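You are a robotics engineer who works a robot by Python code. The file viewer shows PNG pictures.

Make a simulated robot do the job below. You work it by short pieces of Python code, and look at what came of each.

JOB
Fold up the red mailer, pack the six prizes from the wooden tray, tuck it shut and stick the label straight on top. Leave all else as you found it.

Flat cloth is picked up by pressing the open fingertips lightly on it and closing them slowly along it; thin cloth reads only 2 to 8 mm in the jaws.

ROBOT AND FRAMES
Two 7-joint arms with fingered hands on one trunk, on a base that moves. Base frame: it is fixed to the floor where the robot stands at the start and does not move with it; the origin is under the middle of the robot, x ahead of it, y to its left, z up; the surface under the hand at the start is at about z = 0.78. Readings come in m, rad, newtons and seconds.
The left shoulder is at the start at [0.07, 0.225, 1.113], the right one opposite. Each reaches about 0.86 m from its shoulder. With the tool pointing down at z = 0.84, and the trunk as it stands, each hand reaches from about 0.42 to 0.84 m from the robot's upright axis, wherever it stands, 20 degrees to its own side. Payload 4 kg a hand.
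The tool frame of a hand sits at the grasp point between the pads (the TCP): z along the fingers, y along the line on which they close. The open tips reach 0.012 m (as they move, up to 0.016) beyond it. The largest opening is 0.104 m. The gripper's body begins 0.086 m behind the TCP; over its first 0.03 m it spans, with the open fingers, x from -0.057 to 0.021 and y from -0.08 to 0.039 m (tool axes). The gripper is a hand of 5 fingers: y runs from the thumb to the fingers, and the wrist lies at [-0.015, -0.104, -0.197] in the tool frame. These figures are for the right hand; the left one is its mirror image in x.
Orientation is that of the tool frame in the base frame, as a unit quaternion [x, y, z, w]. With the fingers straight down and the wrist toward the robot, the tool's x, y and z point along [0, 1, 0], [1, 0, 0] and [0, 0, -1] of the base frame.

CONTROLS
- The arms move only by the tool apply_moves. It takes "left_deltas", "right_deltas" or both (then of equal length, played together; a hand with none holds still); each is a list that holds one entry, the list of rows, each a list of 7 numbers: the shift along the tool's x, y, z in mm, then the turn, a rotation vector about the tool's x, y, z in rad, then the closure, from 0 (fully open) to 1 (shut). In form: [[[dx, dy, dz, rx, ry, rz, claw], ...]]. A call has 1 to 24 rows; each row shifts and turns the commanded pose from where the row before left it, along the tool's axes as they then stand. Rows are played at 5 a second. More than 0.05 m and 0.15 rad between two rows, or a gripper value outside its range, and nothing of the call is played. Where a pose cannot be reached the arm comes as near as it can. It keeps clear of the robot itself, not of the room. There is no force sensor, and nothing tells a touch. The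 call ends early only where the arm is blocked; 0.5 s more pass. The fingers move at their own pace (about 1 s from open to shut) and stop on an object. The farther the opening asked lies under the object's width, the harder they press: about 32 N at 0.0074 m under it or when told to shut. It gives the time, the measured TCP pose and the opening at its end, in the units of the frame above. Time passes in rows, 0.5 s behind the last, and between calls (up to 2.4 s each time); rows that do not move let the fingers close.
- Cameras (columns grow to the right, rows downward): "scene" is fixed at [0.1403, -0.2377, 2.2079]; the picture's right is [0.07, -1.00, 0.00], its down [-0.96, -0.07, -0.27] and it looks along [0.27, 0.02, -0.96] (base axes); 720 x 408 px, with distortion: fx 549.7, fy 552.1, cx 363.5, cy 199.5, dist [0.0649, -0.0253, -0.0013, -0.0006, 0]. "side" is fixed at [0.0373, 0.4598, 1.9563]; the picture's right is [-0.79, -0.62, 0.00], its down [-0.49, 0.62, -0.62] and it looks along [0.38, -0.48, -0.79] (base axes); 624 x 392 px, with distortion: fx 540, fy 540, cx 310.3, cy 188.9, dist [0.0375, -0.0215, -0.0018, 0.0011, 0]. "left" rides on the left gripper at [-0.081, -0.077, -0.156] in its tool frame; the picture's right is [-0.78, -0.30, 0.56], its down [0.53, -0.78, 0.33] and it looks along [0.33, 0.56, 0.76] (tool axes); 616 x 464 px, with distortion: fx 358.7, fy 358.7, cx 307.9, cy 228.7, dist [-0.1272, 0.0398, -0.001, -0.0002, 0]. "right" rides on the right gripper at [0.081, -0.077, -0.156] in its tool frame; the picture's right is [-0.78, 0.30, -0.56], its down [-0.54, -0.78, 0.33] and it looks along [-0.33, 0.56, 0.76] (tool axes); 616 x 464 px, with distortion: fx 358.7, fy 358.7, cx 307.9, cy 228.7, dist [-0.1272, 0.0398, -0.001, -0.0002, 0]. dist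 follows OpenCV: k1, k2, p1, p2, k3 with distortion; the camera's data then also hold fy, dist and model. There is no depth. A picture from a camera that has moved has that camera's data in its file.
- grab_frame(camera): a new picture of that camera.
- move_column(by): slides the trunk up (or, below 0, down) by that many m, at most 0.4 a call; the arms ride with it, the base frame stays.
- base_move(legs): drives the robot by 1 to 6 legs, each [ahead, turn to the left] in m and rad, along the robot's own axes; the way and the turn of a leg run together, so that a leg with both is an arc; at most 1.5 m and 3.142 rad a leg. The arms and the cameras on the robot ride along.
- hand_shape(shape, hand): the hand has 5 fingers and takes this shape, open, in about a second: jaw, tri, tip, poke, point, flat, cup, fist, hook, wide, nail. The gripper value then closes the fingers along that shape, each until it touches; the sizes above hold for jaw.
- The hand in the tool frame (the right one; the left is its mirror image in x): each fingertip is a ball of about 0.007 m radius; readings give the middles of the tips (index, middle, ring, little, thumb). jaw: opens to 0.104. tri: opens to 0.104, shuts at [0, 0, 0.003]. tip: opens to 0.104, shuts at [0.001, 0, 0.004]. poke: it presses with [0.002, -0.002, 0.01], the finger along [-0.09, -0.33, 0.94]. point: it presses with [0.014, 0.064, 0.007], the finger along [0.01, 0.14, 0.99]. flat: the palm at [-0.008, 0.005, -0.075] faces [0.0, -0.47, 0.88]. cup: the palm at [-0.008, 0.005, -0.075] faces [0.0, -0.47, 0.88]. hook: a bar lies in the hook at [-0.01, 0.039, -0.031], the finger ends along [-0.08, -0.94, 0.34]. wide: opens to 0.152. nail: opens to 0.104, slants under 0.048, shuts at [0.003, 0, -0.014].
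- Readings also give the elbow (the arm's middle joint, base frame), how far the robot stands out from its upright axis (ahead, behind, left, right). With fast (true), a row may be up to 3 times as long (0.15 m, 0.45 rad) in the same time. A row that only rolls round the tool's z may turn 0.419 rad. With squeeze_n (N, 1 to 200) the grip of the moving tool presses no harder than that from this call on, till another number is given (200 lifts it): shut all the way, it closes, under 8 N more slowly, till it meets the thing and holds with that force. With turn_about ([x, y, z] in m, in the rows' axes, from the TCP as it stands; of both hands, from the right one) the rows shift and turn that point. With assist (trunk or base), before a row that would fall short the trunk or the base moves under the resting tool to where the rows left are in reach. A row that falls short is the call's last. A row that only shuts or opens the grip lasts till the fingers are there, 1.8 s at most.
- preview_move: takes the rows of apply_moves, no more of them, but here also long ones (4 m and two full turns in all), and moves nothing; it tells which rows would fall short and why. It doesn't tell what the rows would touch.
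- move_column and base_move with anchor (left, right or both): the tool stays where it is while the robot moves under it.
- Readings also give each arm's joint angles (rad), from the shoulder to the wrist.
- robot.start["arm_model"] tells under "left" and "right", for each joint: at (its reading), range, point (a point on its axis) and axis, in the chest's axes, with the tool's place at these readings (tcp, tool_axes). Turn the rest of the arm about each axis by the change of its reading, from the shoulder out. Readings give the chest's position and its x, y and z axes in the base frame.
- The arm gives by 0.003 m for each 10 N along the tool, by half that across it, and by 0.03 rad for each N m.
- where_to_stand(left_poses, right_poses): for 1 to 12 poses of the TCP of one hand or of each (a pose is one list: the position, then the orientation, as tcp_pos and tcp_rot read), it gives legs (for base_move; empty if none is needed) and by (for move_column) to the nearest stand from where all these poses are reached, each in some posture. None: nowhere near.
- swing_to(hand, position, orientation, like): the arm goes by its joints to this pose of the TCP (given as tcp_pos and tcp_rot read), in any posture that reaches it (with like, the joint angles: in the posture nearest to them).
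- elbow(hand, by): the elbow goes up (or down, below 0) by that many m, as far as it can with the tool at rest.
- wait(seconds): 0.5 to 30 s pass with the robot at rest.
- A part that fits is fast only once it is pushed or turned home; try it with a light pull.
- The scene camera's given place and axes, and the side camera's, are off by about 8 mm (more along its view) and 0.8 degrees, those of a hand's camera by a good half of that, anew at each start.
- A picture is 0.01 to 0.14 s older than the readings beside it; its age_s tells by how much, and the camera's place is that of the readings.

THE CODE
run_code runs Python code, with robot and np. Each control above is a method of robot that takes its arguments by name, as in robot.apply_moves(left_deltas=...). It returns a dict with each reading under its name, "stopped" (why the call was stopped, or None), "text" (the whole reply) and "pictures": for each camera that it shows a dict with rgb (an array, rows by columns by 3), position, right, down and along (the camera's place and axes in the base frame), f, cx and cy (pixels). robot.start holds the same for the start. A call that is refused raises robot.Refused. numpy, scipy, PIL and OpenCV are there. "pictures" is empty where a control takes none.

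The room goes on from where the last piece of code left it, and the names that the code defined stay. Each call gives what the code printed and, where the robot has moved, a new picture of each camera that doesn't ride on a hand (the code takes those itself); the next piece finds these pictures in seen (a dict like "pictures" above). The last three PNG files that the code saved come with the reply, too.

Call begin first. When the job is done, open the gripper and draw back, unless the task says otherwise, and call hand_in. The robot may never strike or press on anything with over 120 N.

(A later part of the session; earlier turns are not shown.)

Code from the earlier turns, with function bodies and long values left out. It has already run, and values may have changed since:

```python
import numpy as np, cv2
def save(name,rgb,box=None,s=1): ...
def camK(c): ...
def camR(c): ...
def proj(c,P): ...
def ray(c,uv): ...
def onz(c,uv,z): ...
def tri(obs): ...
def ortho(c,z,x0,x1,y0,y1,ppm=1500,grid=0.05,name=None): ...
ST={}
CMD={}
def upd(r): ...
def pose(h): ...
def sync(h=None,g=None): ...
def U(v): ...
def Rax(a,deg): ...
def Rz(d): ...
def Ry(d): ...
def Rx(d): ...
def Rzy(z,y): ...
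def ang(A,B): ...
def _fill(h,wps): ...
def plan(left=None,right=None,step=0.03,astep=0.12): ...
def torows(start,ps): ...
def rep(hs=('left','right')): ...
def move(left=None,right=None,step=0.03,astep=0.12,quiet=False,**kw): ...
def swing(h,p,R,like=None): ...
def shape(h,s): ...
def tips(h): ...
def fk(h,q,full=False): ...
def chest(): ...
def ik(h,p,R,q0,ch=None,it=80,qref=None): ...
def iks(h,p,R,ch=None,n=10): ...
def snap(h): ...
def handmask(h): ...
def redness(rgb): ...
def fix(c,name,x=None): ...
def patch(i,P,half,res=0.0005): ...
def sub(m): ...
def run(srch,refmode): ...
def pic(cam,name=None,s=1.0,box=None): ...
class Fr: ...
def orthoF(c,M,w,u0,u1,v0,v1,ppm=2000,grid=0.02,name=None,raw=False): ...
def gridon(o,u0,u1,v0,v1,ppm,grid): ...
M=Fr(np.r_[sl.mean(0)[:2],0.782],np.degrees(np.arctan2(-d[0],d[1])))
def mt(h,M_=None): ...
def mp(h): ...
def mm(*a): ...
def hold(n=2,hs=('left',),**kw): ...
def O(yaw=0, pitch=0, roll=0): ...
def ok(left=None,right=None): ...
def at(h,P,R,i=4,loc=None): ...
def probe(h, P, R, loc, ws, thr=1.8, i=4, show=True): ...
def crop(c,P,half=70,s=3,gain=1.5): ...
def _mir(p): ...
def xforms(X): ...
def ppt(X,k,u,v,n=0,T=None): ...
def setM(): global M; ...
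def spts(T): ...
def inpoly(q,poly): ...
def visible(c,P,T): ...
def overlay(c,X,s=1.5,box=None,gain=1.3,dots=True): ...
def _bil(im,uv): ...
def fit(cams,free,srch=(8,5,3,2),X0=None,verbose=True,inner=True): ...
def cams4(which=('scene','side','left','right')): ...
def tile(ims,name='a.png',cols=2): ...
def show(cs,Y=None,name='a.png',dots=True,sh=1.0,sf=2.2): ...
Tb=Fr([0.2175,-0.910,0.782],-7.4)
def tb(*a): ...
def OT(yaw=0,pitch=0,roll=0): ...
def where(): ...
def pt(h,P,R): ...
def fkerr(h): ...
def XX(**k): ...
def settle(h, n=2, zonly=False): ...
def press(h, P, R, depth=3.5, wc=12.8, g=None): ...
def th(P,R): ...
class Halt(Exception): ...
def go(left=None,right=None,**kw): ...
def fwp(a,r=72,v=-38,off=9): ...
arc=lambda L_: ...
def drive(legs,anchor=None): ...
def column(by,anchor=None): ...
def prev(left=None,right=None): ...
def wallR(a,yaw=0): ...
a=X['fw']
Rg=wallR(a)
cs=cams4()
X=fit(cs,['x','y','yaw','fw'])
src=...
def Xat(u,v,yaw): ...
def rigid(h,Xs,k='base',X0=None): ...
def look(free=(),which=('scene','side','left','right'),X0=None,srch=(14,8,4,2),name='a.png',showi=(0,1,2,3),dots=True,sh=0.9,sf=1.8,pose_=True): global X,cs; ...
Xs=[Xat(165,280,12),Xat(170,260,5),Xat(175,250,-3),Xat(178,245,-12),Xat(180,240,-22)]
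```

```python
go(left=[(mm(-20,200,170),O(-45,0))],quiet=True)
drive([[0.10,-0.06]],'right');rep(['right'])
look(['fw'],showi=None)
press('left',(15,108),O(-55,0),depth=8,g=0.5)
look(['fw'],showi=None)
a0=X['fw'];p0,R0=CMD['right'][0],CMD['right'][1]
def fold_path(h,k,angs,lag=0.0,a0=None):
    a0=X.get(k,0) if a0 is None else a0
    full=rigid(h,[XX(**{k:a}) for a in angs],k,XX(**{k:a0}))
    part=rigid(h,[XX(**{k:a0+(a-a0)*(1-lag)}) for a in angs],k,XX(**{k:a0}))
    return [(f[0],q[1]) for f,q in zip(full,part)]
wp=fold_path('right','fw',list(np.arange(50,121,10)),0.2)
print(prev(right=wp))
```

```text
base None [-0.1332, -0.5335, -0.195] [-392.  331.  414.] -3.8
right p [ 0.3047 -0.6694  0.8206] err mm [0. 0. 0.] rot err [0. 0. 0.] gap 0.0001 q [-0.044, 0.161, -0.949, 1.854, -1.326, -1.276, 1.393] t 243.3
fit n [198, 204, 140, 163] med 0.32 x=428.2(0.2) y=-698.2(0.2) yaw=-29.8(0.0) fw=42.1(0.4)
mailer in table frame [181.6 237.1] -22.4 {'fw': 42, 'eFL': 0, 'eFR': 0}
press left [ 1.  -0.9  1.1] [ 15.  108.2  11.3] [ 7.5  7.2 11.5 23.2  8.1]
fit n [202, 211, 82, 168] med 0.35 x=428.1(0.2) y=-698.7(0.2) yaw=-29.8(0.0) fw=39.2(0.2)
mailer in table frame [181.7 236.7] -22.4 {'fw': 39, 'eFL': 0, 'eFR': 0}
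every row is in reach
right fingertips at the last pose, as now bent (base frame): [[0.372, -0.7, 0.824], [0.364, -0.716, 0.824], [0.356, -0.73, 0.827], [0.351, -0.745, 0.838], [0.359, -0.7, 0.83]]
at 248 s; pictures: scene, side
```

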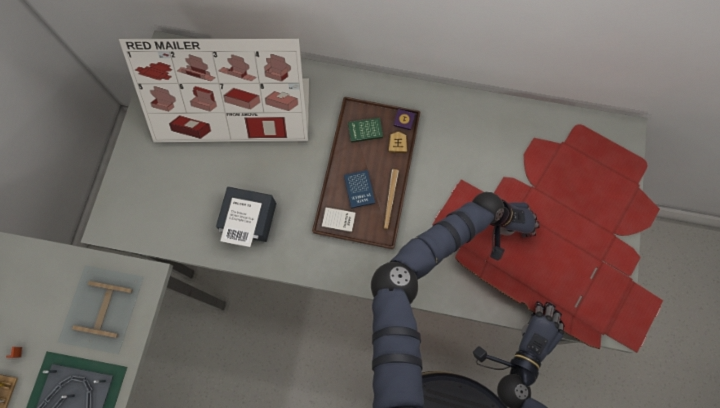

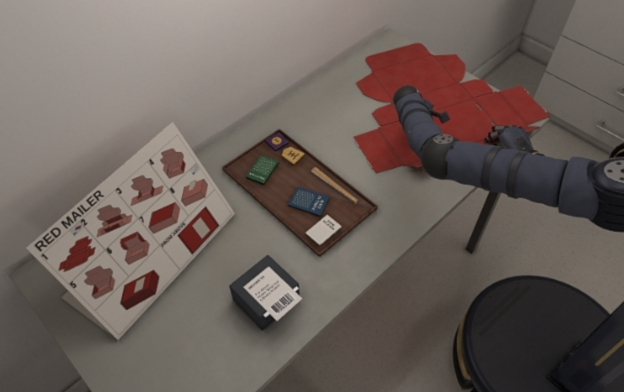

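```python
go(right=wp[:5],step=0.008,astep=0.06)
look(['fw'],X0=XX(fw=90),showi=None)
go(right=wp[5:],step=0.008,astep=0.06)
look(['fw','eFL','eFR'],X0=XX(fw=118))
```

```text
right p [ 0.3405 -0.6908  0.8381] err mm [-2.   0.2  0. ] rot err [0.1 0.1 0.6] gap 0.0001 q [0.274, 0.089, -0.667, 1.967, -0.333, -1.674, 0.871] t 251.4
fit n [299, 225, 101, 141] med 0.55 x=434.7(0.2) y=-702.7(0.2) yaw=-27.9(0.0) fw=79.2(0.2)
mailer in table frame [188.7 233.5] -20.5 {'fw': 79, 'eFL': 0, 'eFR': 0}
right p [ 0.3641 -0.705   0.8328] err mm [-1.7 -0.6  3.7] rot err [ 0.2 -0.4  0.8] gap 0.0001 q [0.55, 0.141, -0.585, 1.686, 0.215, -1.84, 0.897] t 253.7
fit n [226, 224, 142, 125] med 0.37 x=436.4(0.1) y=-701.4(0.2) yaw=-26.9(0.0) fw=104.8(0.2) eFL=-2.0(1.1) eFR=-1.2(0.5)
mailer in table frame [190.3 235. ] -19.5 {'fw': 105, 'eFL': -2, 'eFR': -1}
at 254 s; pictures: scene, side, a.png
```

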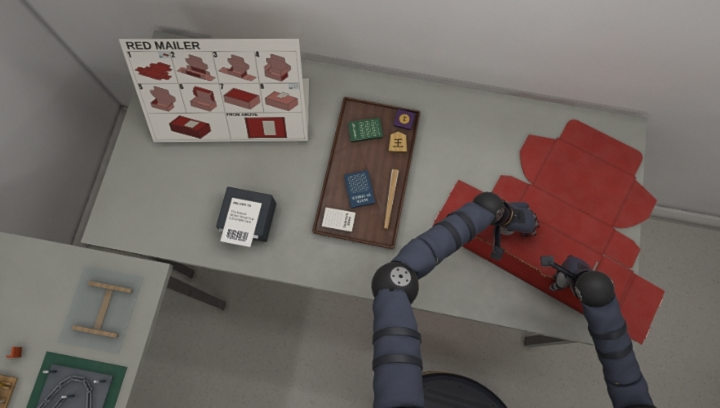

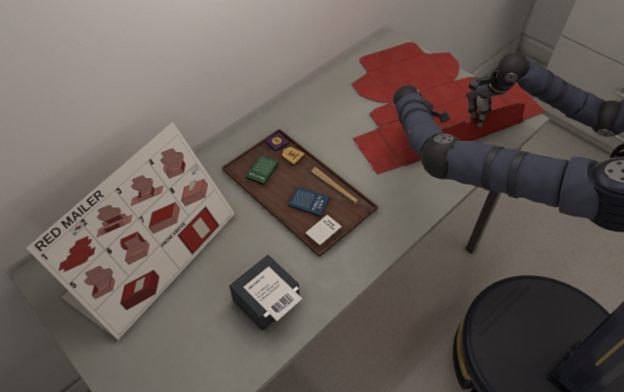

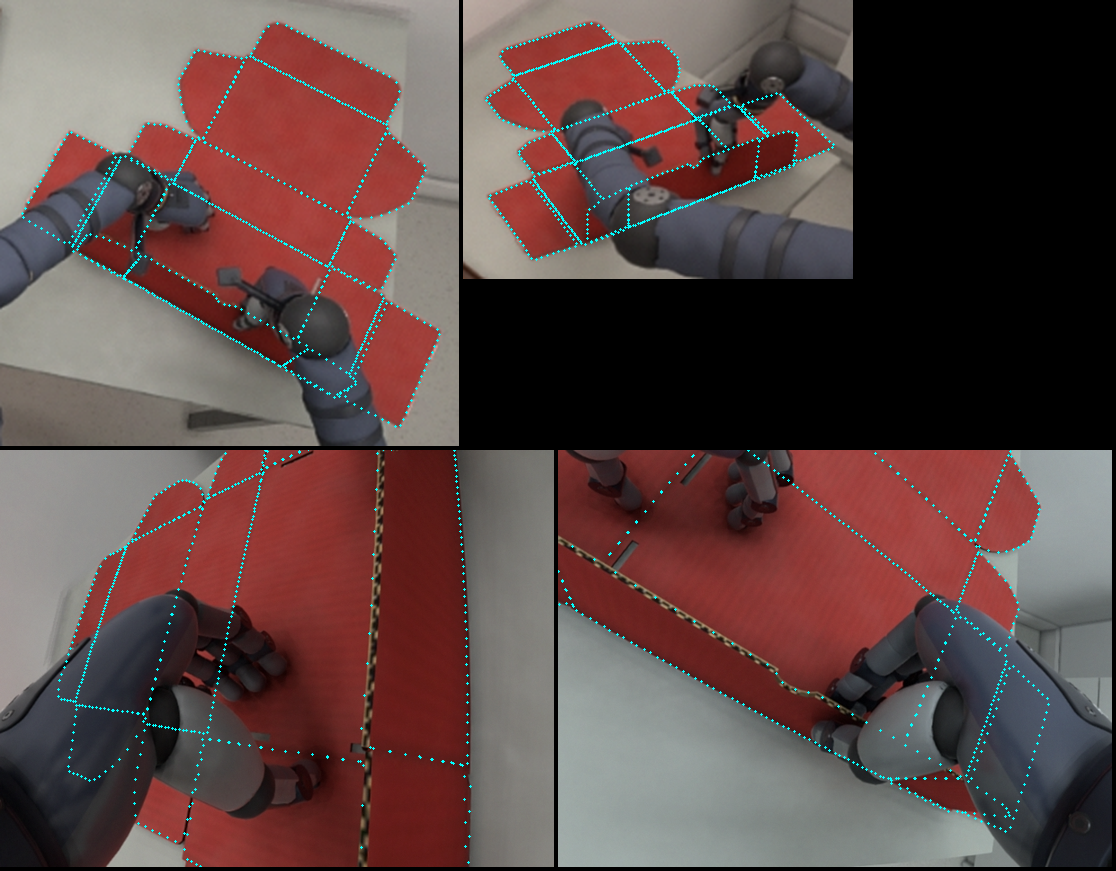

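```python
go(right=fold_path('right','fw',[112,118,125],0.6),step=0.006,astep=0.06)
look(['fw'],X0=XX(fw=122),showi=None)
upd(robot.wait(seconds=2))
go(right=fold_path('right','fw',[115,105,95],0.3),step=0.006,astep=0.06,quiet=True)
go(right=[(None,None,0.6)],quiet=True);hold(2,('right',))
look(['fw'],X0=XX(fw=92),showi=(2,3))
```

```text
right p [ 0.3783 -0.7118  0.8252] err mm [-0.4 -0.9  5.8] rot err [ 0.3 -0.4  0.5] gap 0.0001 q [0.681, 0.19, -0.646, 1.497, 0.442, -1.812, 0.937] t 255.2
fit n [255, 235, 153, 123] med 0.51 x=436.1(0.1) y=-701.3(0.2) yaw=-27.0(0.0) fw=122.7(0.2)
mailer in table frame [189.9 235.1] -19.6 {'fw': 123, 'eFL': -2, 'eFR': -1}
fit n [227, 270, 106, 87] med 0.42 x=438.3(0.2) y=-701.9(0.2) yaw=-27.1(0.0) fw=88.8(0.2)
mailer in table frame [192.1 234.8] -19.7 {'fw': 89, 'eFL': -2, 'eFR': -1}
at 262 s; pictures: scene, side, a.png
```

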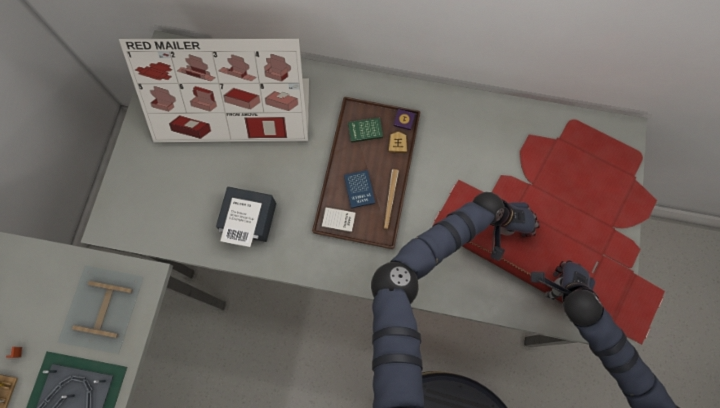

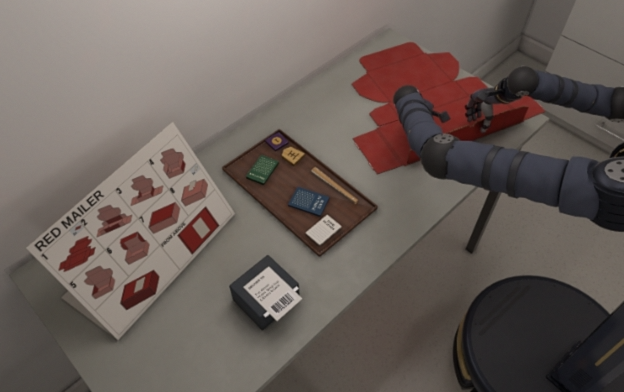

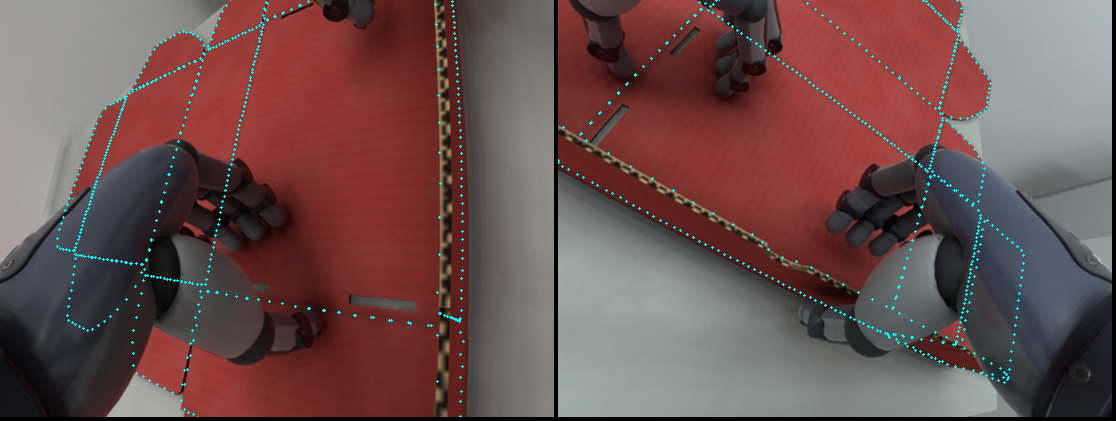

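```python
go(left=[(CMD['left'][0]+[0,0,0.04],None),(mm(0,130,130),None),(mm(-20,220,170),O(-40,0))],right=[(ppt(X,'fw',-81.5-55,-35),O(0,0))],quiet=True)
go(right=[(None,None,1.0)],quiet=True);hold(2,('right',))
look(['fw'],showi=None)
Xs=[Xat(182,236,-26),Xat(172,236,-33)]
go(right=rigid('right',Xs),step=0.008,astep=0.04)
go(right=[(None,None,0.5)],quiet=True);go(right=[(CMD['right'][0]+[0,0,0.08],None)],quiet=True)
look(['fw'],X0=Xs[-1],srch=(20,14,8,4,2),showi=(0,3))
def dustR(Y,u=262,v=-163,lag=0):
    A=xforms(Y)['dR'][:3,:3];return ppt(Y,'dR',u,v),Rzy(A@[0,1,0],A@[0,0,-1])
cp,cR=chest();ch=(cp+cR@[0.10,0,-0.06],cR)
for bw,l in((0,0),(40,17),(90,18),(123,19)):
    p,R=dustR(XX(bw=bw,lid=l));print(bw,[(np.round(o[0],2),round(o[1],2),np.round(Tb.inv(o[2][3])*1000)) for o in iks('right',p,R,ch)][:3])
```

```text
fit n [252, 250, 219, 161] med 0.35 x=439.0(0.2) y=-711.6(0.2) yaw=-32.9(0.0) fw=87.6(0.2)
mailer in table frame [194.1 225.3] -25.5 {'fw': 88, 'eFL': -2, 'eFR': -1}
right p [ 0.3329 -0.6702  0.8376] err mm [ 1.8  0.1 -0.9] rot err [ 0.2 -0.3  0.1] gap 0.0 q [0.562, 0.229, -0.988, 1.911, -0.047, -1.899, 1.319] t 269.9
fit n [225, 223, 205, 231] med 0.29 x=419.5(0.2) y=-700.3(0.2) yaw=-42.4(0.0) fw=86.1(0.2)
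mailer in table frame [173.3 234. ] -35.0 {'fw': 86, 'eFL': -2, 'eFR': -1}
0 [(array([ 0.83,  1.04, -1.21,  1.13, -0.72,  0.84, -1.57]), np.float64(1.1), array([-114., -186.,  234.])), (array([ 0.51,  0.88, -0.55,  1.13, -1.21,  1.05, -1.39]), np.float64(0.96), array([-132., -159.,  172.])), (array([ 0.41,  0.66, -0.1 ,  1.13,  1.54, -1.29,  1.79]), np.float64(0.72), array([-128., -113.,  122.]))]
40 [(array([ 0.75,  1.43, -1.25,  1.92, -1.15, -0.11, -1.77]), np.float64(0.59), array([-209., -230.,  311.])), (array([-0.11,  0.91,  0.04,  1.92, -1.82,  0.51, -1.51]), np.float64(0.59), array([-256., -164.,  150.])), (array([-0.01,  0.49,  0.31,  1.92,  1.19, -0.95,  1.42]), np.float64(0.59), array([-232.,  -63.,   64.]))]
90 [(array([-0.01,  1.45, -0.85,  2.26, -1.58, -0.89, -2.44]), np.float64(0.25), array([-245., -229.,  298.])), (array([-0.6 ,  0.91,  0.03,  2.26,  1.1 ,  0.3 ,  0.95]), np.float64(0.25), array([-352., -157.,  174.])), (array([-0.42,  0.15,  0.38,  2.26,  1.72, -0.6 ,  0.05]), np.float64(0.25), array([-356.,   48.,   49.]))]
123 [(array([-0.64,  0.71, -0.13,  2.1 ,  0.29,  0.78,  0.98]), np.float64(0.42), array([-386., -107.,  140.])), (array([ 0.2 ,  1.27, -1.33,  2.1 ,  1.05,  1.25,  0.31]), np.float64(0.42), array([-229., -214.,  239.])), (array([-0.41,  1.1 , -0.59,  2.1 , -2.32, -1.02, -2.64]), np.float64(0.36), array([-303., -189.,  201.]))]
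at 273 s; pictures: scene, side, a.png
```

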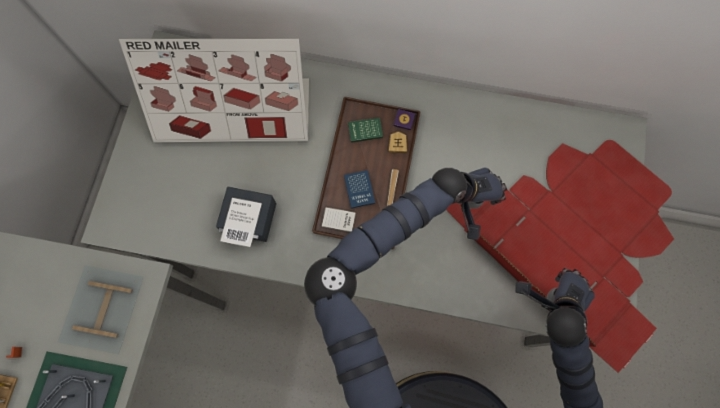

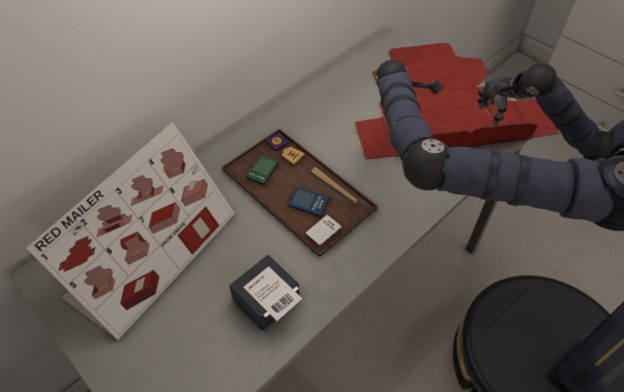

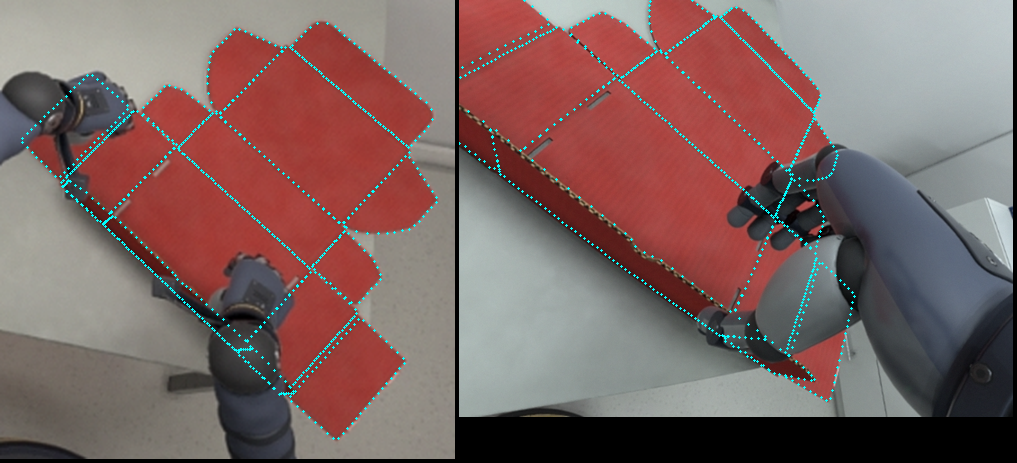

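```python
go(right=[(tb(100,-60,250),OT(10,0),0.4)],left=[(mm(-20,200,230),O(-40,0))],quiet=True)
drive([[0.09,0]]);column(-0.06)
p,R=dustR(X,262,-150)
pre=p+M.R@[0,-0.12,0]
swing('right',pre+[0,0,0.13],R,like=[0.83,1.3,-1.21,1.4,-0.72,0.6,-1.57])
go(right=[(pre,R,0.45)],quiet=True)
press('left',(-12,50),O(-50,0),depth=7,g=0.5)
look(['fw'],showi=(0,1,3))
path=[dustR(XX(bw=b,lid=l),262,-150) for b,l in((0,0),(5,5),(15,12),(30,15),(50,15),(70,15),(90,15),(110,15),(123,15))]
print(prev(right=path))
```

```text
right hand would fall short: row 1 (row 1: the arm would meet the robot's body; short by 0.135 m and 0.262 rad; another posture of the arm reaches the last pose; with assist the robot looks for a place from which the rows are in reach)
left fingertips at the last pose, as now bent (base frame): [[0.539, -0.572, 1.009], [0.556, -0.57, 1.009], [0.571, -0.568, 1.013], [0.588, -0.569, 1.025], [0.536, -0.505, 1.01]]
right fingertips at the last pose, as now bent (base frame): [[0.343, -0.975, 1.027], [0.343, -0.993, 1.028], [0.344, -1.009, 1.032], [0.348, -1.024, 1.043], [0.276, -0.985, 1.028]]
Traceback (most recent call last):
  File "code49", line 2, in <module>
    go(right=[(tb(100,-60,250),OT(10,0),0.4)],left=[(mm(-20,200,230),O(-40,0))],quiet=True)
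    ~~^^^^^^^^^^^^^^^^^^^^^^^^^^^^^^^^^^^^^^^^^^^^^^^^^^^^^^^^^^^^^^^^^^^^^^^^^^^^^^^^^^^^^
Halt: preview
at 273 s; pictures: scene, side
```

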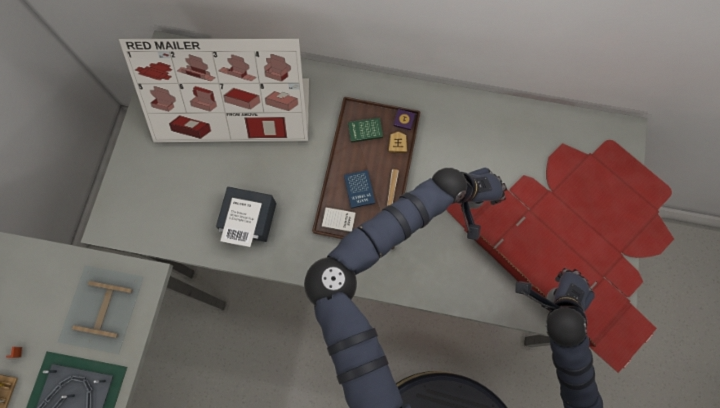

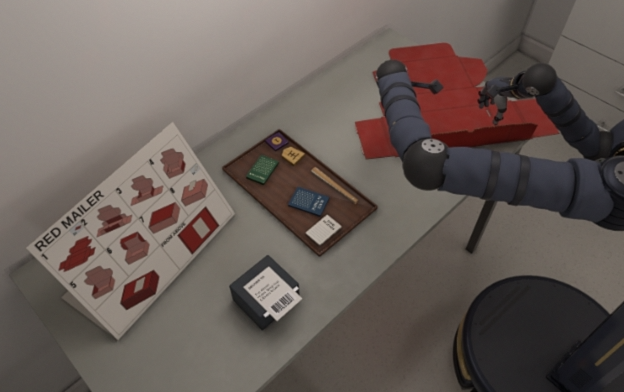

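```python
def elbow(h,by):
    r=upd(robot.elbow(hand=h,by=by));print('elbow',r['stopped'],ST[h+'_joint angles'],ST[h+'_elbow'])
print(ST['right_joint angles'],ST['right_elbow'])
elbow('right',0.12)
go(right=[(tb(130,-60,230),OT(10,0),0.4)],left=[(mm(-20,200,230),O(-40,0))],quiet=True)
drive([[0.09,0]]);column(-0.06)
p,R=dustR(X,262,-150)
pre=p+M.R@[0,-0.12,0]
swing('right',pre+[0,0,0.13],R,like=[0.83,1.3,-1.21,1.4,-0.72,0.6,-1.57])
go(right=[(pre,R,0.45)],quiet=True)
press('left',(-12,50),O(-50,0),depth=7,g=0.5)
look(['fw'],showi=(0,1,3))
path=[dustR(XX(bw=b,lid=l),262,-150) for b,l in((0,0),(5,5),(15,12),(30,15),(50,15),(70,15),(90,15),(110,15),(123,15))]
print(prev(right=path))
```

```text
[0.4, -0.117, -0.614, 2.012, -0.457, -2.012, 0.766] [0.045, -0.7415, 0.9006]
elbow None [0.4, -0.117, -0.614, 2.012, -0.457, -2.011, 0.768] [0.045, -0.7415, 0.9006]
base None [-0.0464, -0.5495, -0.193] [-308.  327.  415.] -3.7
column None [-0.0469, -0.5476, 1.1385]
right p [ 0.4315 -1.0771  0.9149] err mm [ 0.7 -0.8  1.4] rot err [-0.1 -0.2 -0. ] gap 0.0608 q [0.939, 1.33, -1.136, 1.262, -0.702, 1.077, -1.471] t 283.0
press left [ 1.9 -0.2 -0.8] [-11.8  48.7  13. ] [ 8.9  9.5 13.2 24.9  9.9]
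fit n [277, 231, 131, 340] med 0.48 x=419.4(0.2) y=-700.2(0.2) yaw=-42.4(0.0) fw=85.4(0.2)
mailer in table frame [173.2 234.1] -35.0 {'fw': 85, 'eFL': -2, 'eFR': -1}
every row is in reach
right fingertips at the last pose, as now bent (base frame): [[0.309, -0.797, 0.949], [0.319, -0.806, 0.937], [0.325, -0.817, 0.927], [0.326, -0.834, 0.918], [0.276, -0.769, 0.891]]
at 289 s; pictures: scene, side, a.png
```

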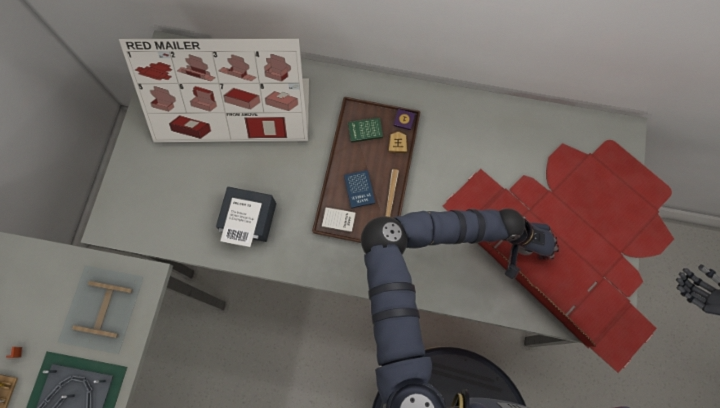

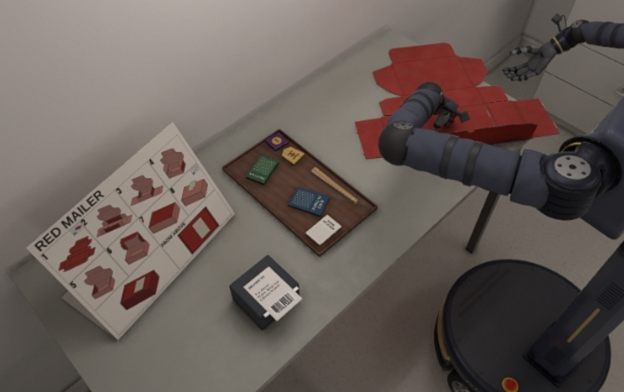

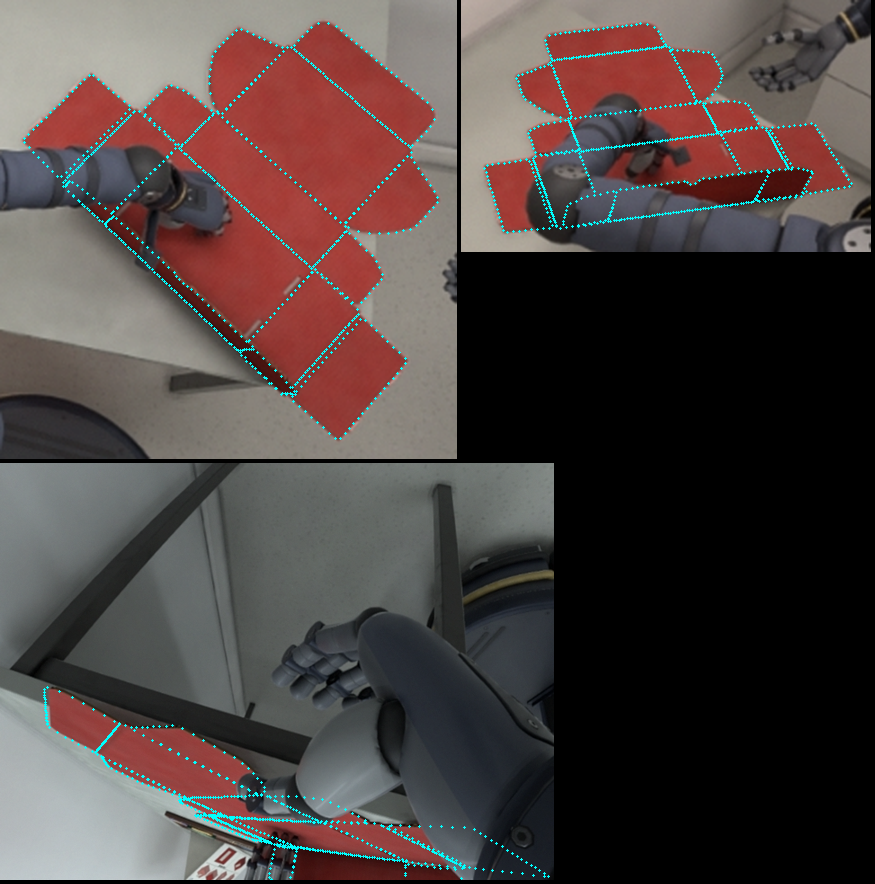

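```python
p,R=dustR(X,262,-152)
go(right=[(p,R,0.5)],step=0.012)
go(right=[(None,None,1.0)],quiet=True);hold(2,('right',));print(mt('right'))
go(right=[dustR(XX(bw=b,lid=l),262,-152) for b,l in((2,2),(5,5),(10,9),(15,12),(22,14),(30,15),(38,15),(45,15))],step=0.01,astep=0.06)
look(['fw','bw','lid','dR','tuck'],X0=XX(bw=45,lid=15))
```

```text
right p [ 0.5092 -0.9886  0.7855] err mm [-1.2  0.5  2. ] rot err [-0.2 -0.2  0. ] gap 0.0527 q [0.862, 0.969, -1.204, 1.056, -0.757, 0.862, -1.553] t 291.8
[[ 269.1 -146.6   -3.5]
 [ 252.2 -147.2   -5.4]
 [ 234.  -150.4   -5.2]
 [ 219.8 -163.4   -4.3]
 [ 262.4 -148.3    8. ]]
right p [ 0.4566 -0.9385  0.9279] err mm [0.1 1.3 1.5] rot err [ 0.1 -0.1 -0.2] gap 0.0011 q [1.257, 1.393, -1.768, 1.934, -0.981, -0.206, -1.918] t 300.9
fit n [285, 201, 111, 111] med 0.41 x=420.3(0.2) y=-701.0(0.2) yaw=-42.1(0.1) fw=84.6(0.2) bw=48.3(0.4) lid=9.0(0.6) dR=5.0(1.7) tuck=-5.1(0.8)
mailer in table frame [174.2 233.3] -34.7 {'fw': 85, 'eFL': -2, 'eFR': -1, 'bw': 48, 'lid': 9, 'dR': 5, 'tuck': -5}
at 301 s; pictures: scene, side, a.png
```

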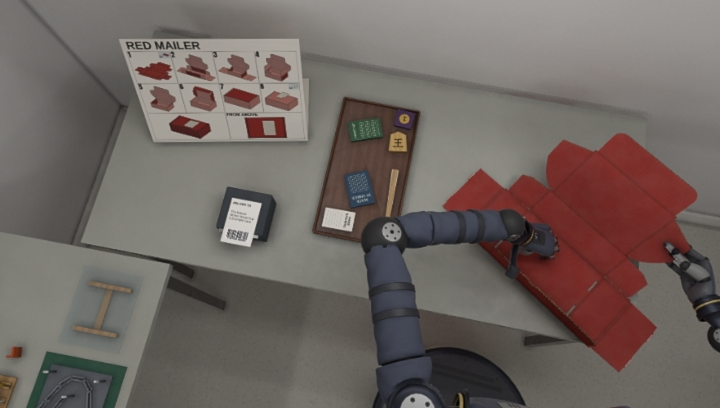

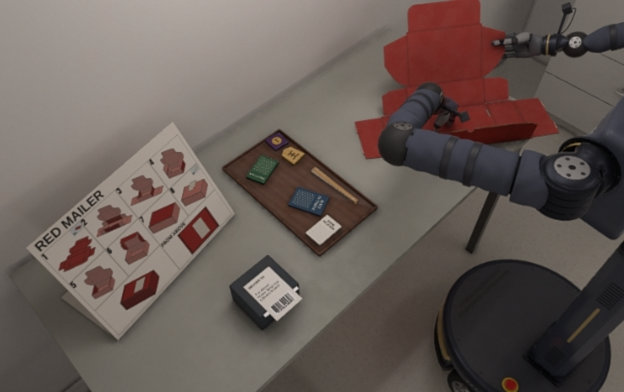

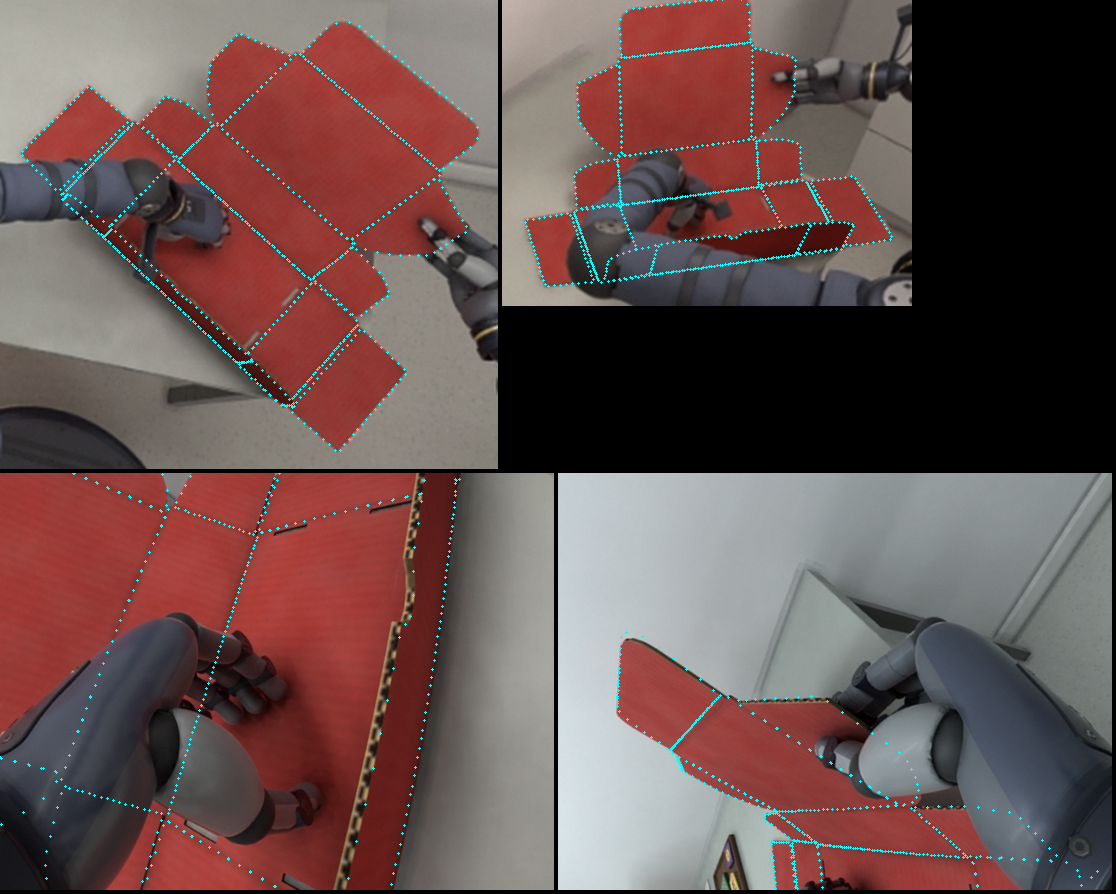

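```python
go(right=fold_path('right','bw',[55,62,69,76,82]),step=0.01,astep=0.06)
look(['fw','bw','lid','dR','tuck'],X0=XX(bw=82),showi=None)
go(left=[(mm(-15,50,60),None),(mm(-30,50,130),O(-40,5),0.4),(mm(-115,45,130),O(-5,22),0.4)],quiet=True)
look(['fw','bw','lid','dR','tuck'],showi=None)
Rg=O(0,22);pg=ppt(X,'fw',-81.5-56,38)
go(left=[(pg-Rg[:,2]*0.05,Rg,0.4),(pg,Rg,0.4)],step=0.012,quiet=True)
go(left=[(None,None,1.0)],squeeze_n=25);hold(2)
look(['fw','bw','lid','dR','tuck'])
print(prev(right=fold_path('right','bw',[90,100,110,118,125])))
```

```text
right p [ 0.3848 -0.8739  0.9607] err mm [0.3 1.  0.2] rot err [ 0.3  0.2 -0.3] gap 0.0007 q [1.131, 1.443, -1.876, 2.204, -1.278, -0.775, -2.306] t 304.3
fit n [331, 244, 150, 120] med 0.41 x=418.7(0.2) y=-700.3(0.2) yaw=-42.4(0.1) fw=85.0(0.2) bw=82.2(0.3) lid=7.5(0.5) dR=10.9(1.0) tuck=0.4(0.7)
mailer in table frame [172.5 233.9] -35.0 {'fw': 85, 'eFL': -2, 'eFR': -1, 'bw': 82, 'lid': 7, 'dR': 11, 'tuck': 0}
fit n [138, 159, 110, 88] med 0.69 x=420.7(0.3) y=-689.8(0.3) yaw=-46.4(0.1) fw=92.6(1.1) bw=88.7(0.5) lid=-14.8(0.8) dR=5.7(1.0) tuck=-724.0(0.9)
mailer in table frame [173.2 244.5] -39.0 {'fw': 93, 'eFL': -2, 'eFR': -1, 'bw': 89, 'lid': -15, 'dR': 6, 'tuck': -724}
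left p [ 0.3925 -0.6049  0.8397] err mm [-1.3  1.5  0.3] rot err [ 0.2  0.3 -0.5] gap 0.0 q [1.201, 0.78, -1.772, 2.302, 0.049, -0.976, 1.375] t 312.6
fit n [357, 326, 179, 117] med 0.41 x=425.0(0.2) y=-684.9(0.2) yaw=-49.6(0.1) fw=81.7(0.3) bw=74.9(0.4) lid=7.6(0.7) dR=3.1(0.8) tuck=-722.4(0.8)
mailer in table frame [176.8 249.9] -42.2 {'fw': 82, 'eFL': -2, 'eFR': -1, 'bw': 75, 'lid': 8, 'dR': 3, 'tuck': -722}
every row is in reach
right fingertips at the last pose, as now bent (base frame): [[0.292, -0.758, 0.933], [0.297, -0.769, 0.922], [0.304, -0.78, 0.912], [0.305, -0.797, 0.905], [0.288, -0.757, 0.918]]
at 313 s; pictures: scene, side, a.png
```

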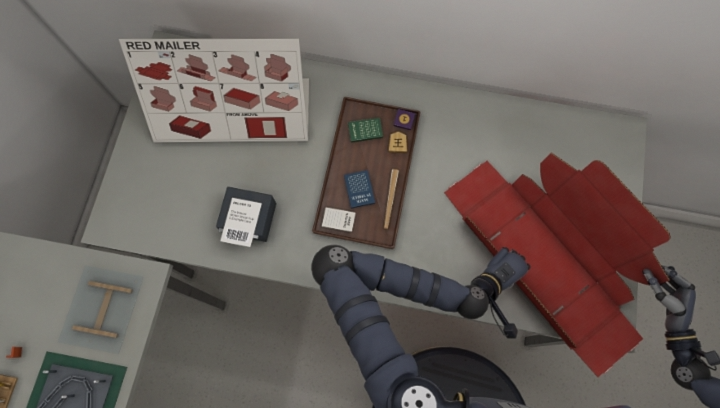

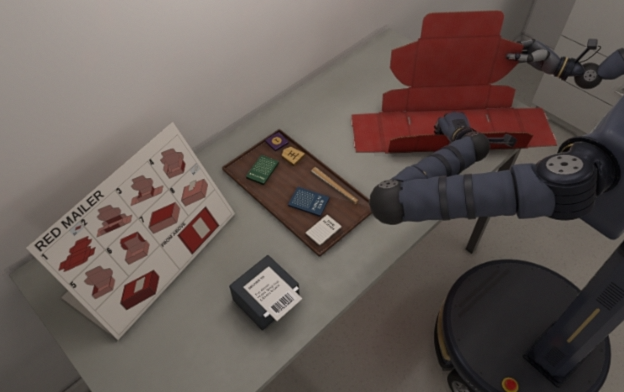

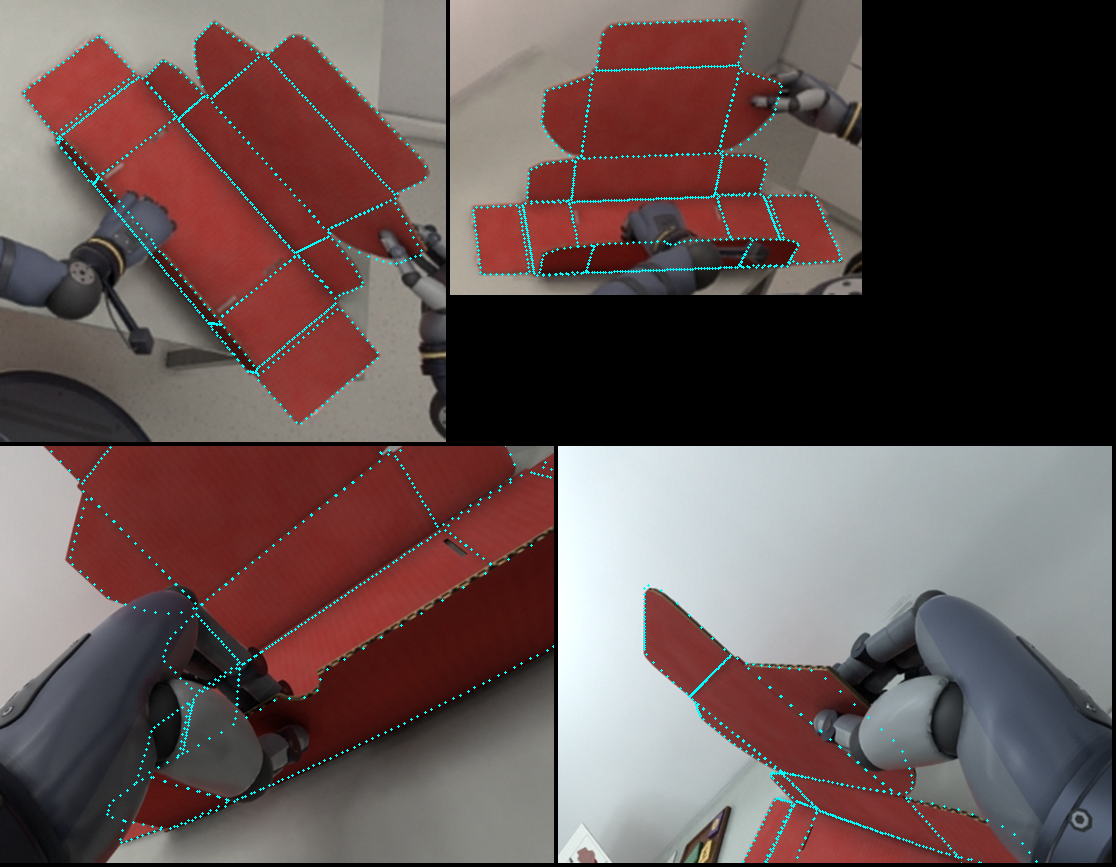

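```python
src=open('lib7.py').read().replace("Y.update(zip(free,[float(a) for a in s.x]))","Y.update(zip(free,[float(a) if (k in('x','y') or abs(a-Y.get(k,0))<45) else Y.get(k,0) for k,a in zip(free,s.x)]))")
open('lib7.py','w').write(src);exec(src)
X['tuck']=0
move(left=[(CMD['left'][0]-[0,0,0.003],None)],quiet=True)
go(right=fold_path('right','bw',[82,90,97,105]),step=0.01,astep=0.06)
look(['fw','bw','lid','dR'],X0=XX(bw=100),srch=(20,14,8,4,2),showi=(0,1,2))
```

```text
right p [ 0.3235 -0.8019  0.9545] err mm [-0.3  1.7 -0.4] rot err [ 0.3  0.  -0.2] gap 0.0014 q [0.97, 1.344, -1.963, 2.286, -1.587, -1.14, -2.8] t 316.4
fit n [516, 344, 116, 156] med 0.41 x=426.1(0.3) y=-687.2(0.3) yaw=-49.7(0.1) fw=79.3(0.4) bw=102.4(0.2) lid=11.2(0.3) dR=5.0(0.7)
mailer in table frame [178.2 247.8] -42.3 {'fw': 79, 'eFL': -2, 'eFR': -1, 'bw': 102, 'lid': 11, 'dR': 5, 'tuck': 0}
at 316 s; pictures: scene, side, a.png
```

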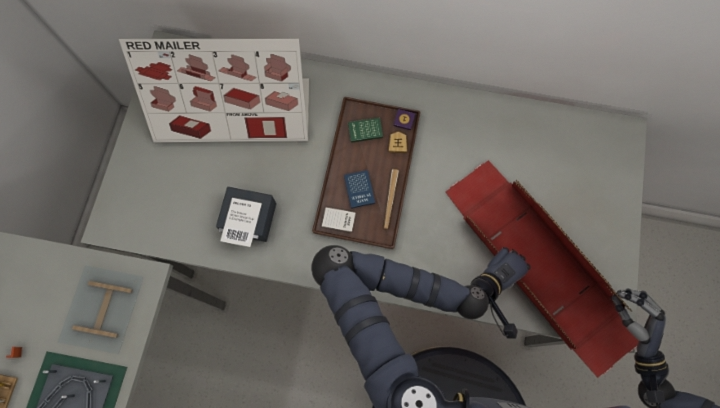

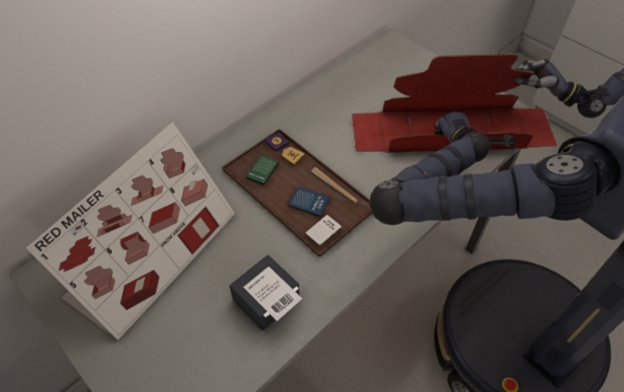

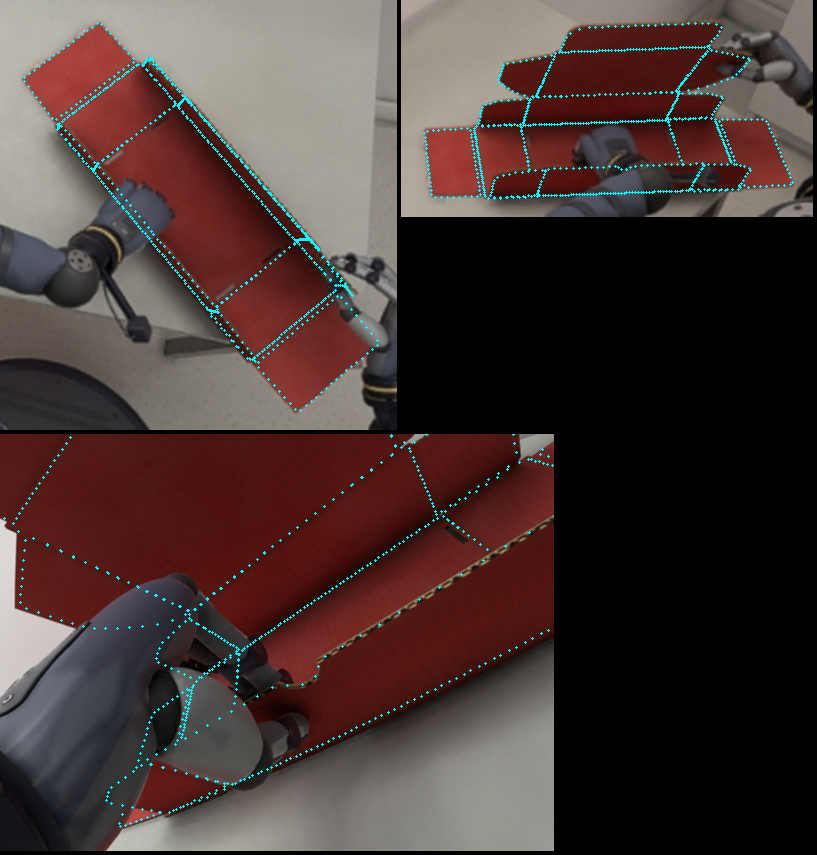

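```python
go(left=[(None,Rax(M.R@[0,1,0],-8)@CMD['left'][1])],quiet=True,astep=0.05)
wp=rigid('right',[XX(bw=b,lid=l) for b,l in((110,10),(118,8),(125,6),(131,5))],'lid')
R0=CMD['right'][1];wp=[(p,Rax(M.R@[0,1,0],-a)@R0) for (p,_),a in zip(wp,(3,7,11,15))]
go(right=wp,step=0.01,astep=0.06)
look(['fw','bw','lid','dR'],X0=XX(bw=128,lid=8),srch=(20,14,8,4,2),showi=(0,1,2))
```

```text
right p [ 0.2799 -0.7487  0.9154] err mm [-0.   3.1  1.5] rot err [-0.2 -0.3  0.2] gap 0.0018 q [0.012, 1.173, -1.112, 2.213, -1.986, -1.021, -3.009] t 319.9
fit n [243, 451, 64, 195] med 0.78 x=431.8(0.3) y=-693.8(0.3) yaw=-50.4(0.1) fw=70.0(0.2) bw=142.5(0.3) lid=-5.5(0.5) dR=-7.3(1.2)
mailer in table frame [184.7 242. ] -43.0 {'fw': 70, 'eFL': -2, 'eFR': -1, 'bw': 142, 'lid': -6, 'dR': -7, 'tuck': 0}
at 320 s; pictures: scene, side, a.png
```

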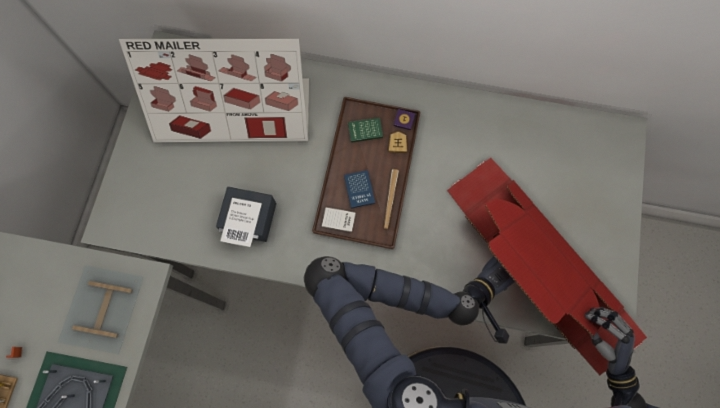

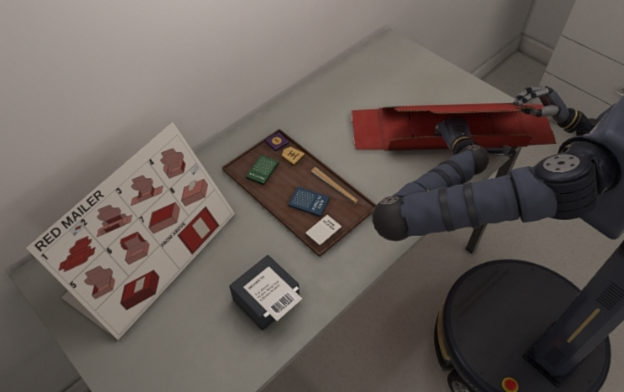

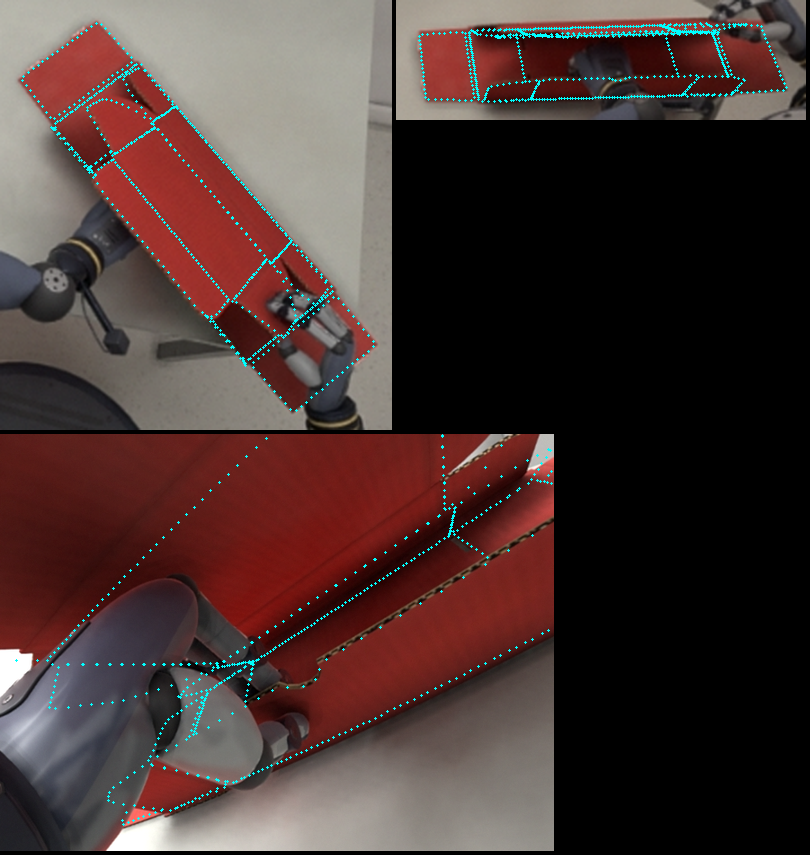

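```python
for b,l in((125,15),(132,8)): fit(cs,['fw','bw','lid','dR','dL'],X0=XX(bw=b,lid=l,dR=3),srch=(8,4,2))
X.update(bw=132,lid=6,dR=0)
wp=[dustR(XX(bw=b,lid=l),262,-152) for b,l in((122,4),(112,2),(102,0),(92,0))]
p0,_=dustR(X,262,-152);print(np.round((CMD['right'][0]-p0)*1000,1))
go(right=[(p,Rax(M.R@[0,1,0],a)@R) for (p,R),a in zip(wp,(10,7,4,0))],step=0.01,astep=0.06)
go(right=[(None,None,0.4)],quiet=True);hold(2,('right',))
look(['fw','bw','lid','dR'],X0=XX(bw=92,lid=0),srch=(20,14,8,4,2),showi=(0,1,2,3))
```

```text
fit n [260, 382, 62, 160] med 0.56 fw=69.9(0.2) bw=129.6(0.2) lid=11.9(0.2) dR=-4.3(1.5) dL=1.0(0.4)
fit n [233, 406, 63, 183] med 0.62 fw=69.9(0.2) bw=130.0(0.2) lid=13.6(0.3) dR=-3.1(0.8) dL=-2.3(0.5)
[-5.7  3.8  3.9]
right p [ 0.3638 -0.8478  0.964 ] err mm [0.7 1.3 0.6] rot err [ 0.  -0.   0.3] gap 0.0021 q [0.115, 1.367, -0.869, 2.379, -1.044, -0.848, -2.714] t 324.5
fit n [294, 356, 179, 127] med 0.44 x=429.8(0.2) y=-690.5(0.2) yaw=-49.7(0.1) fw=73.1(0.3) bw=91.3(0.4) lid=-2.1(0.6) dR=-1.9(0.9)
mailer in table frame [182.3 245. ] -42.3 {'fw': 73, 'eFL': -2, 'eFR': -1, 'bw': 91, 'lid': -2, 'dR': -2, 'tuck': 0}
at 327 s; pictures: scene, side, a.png
```

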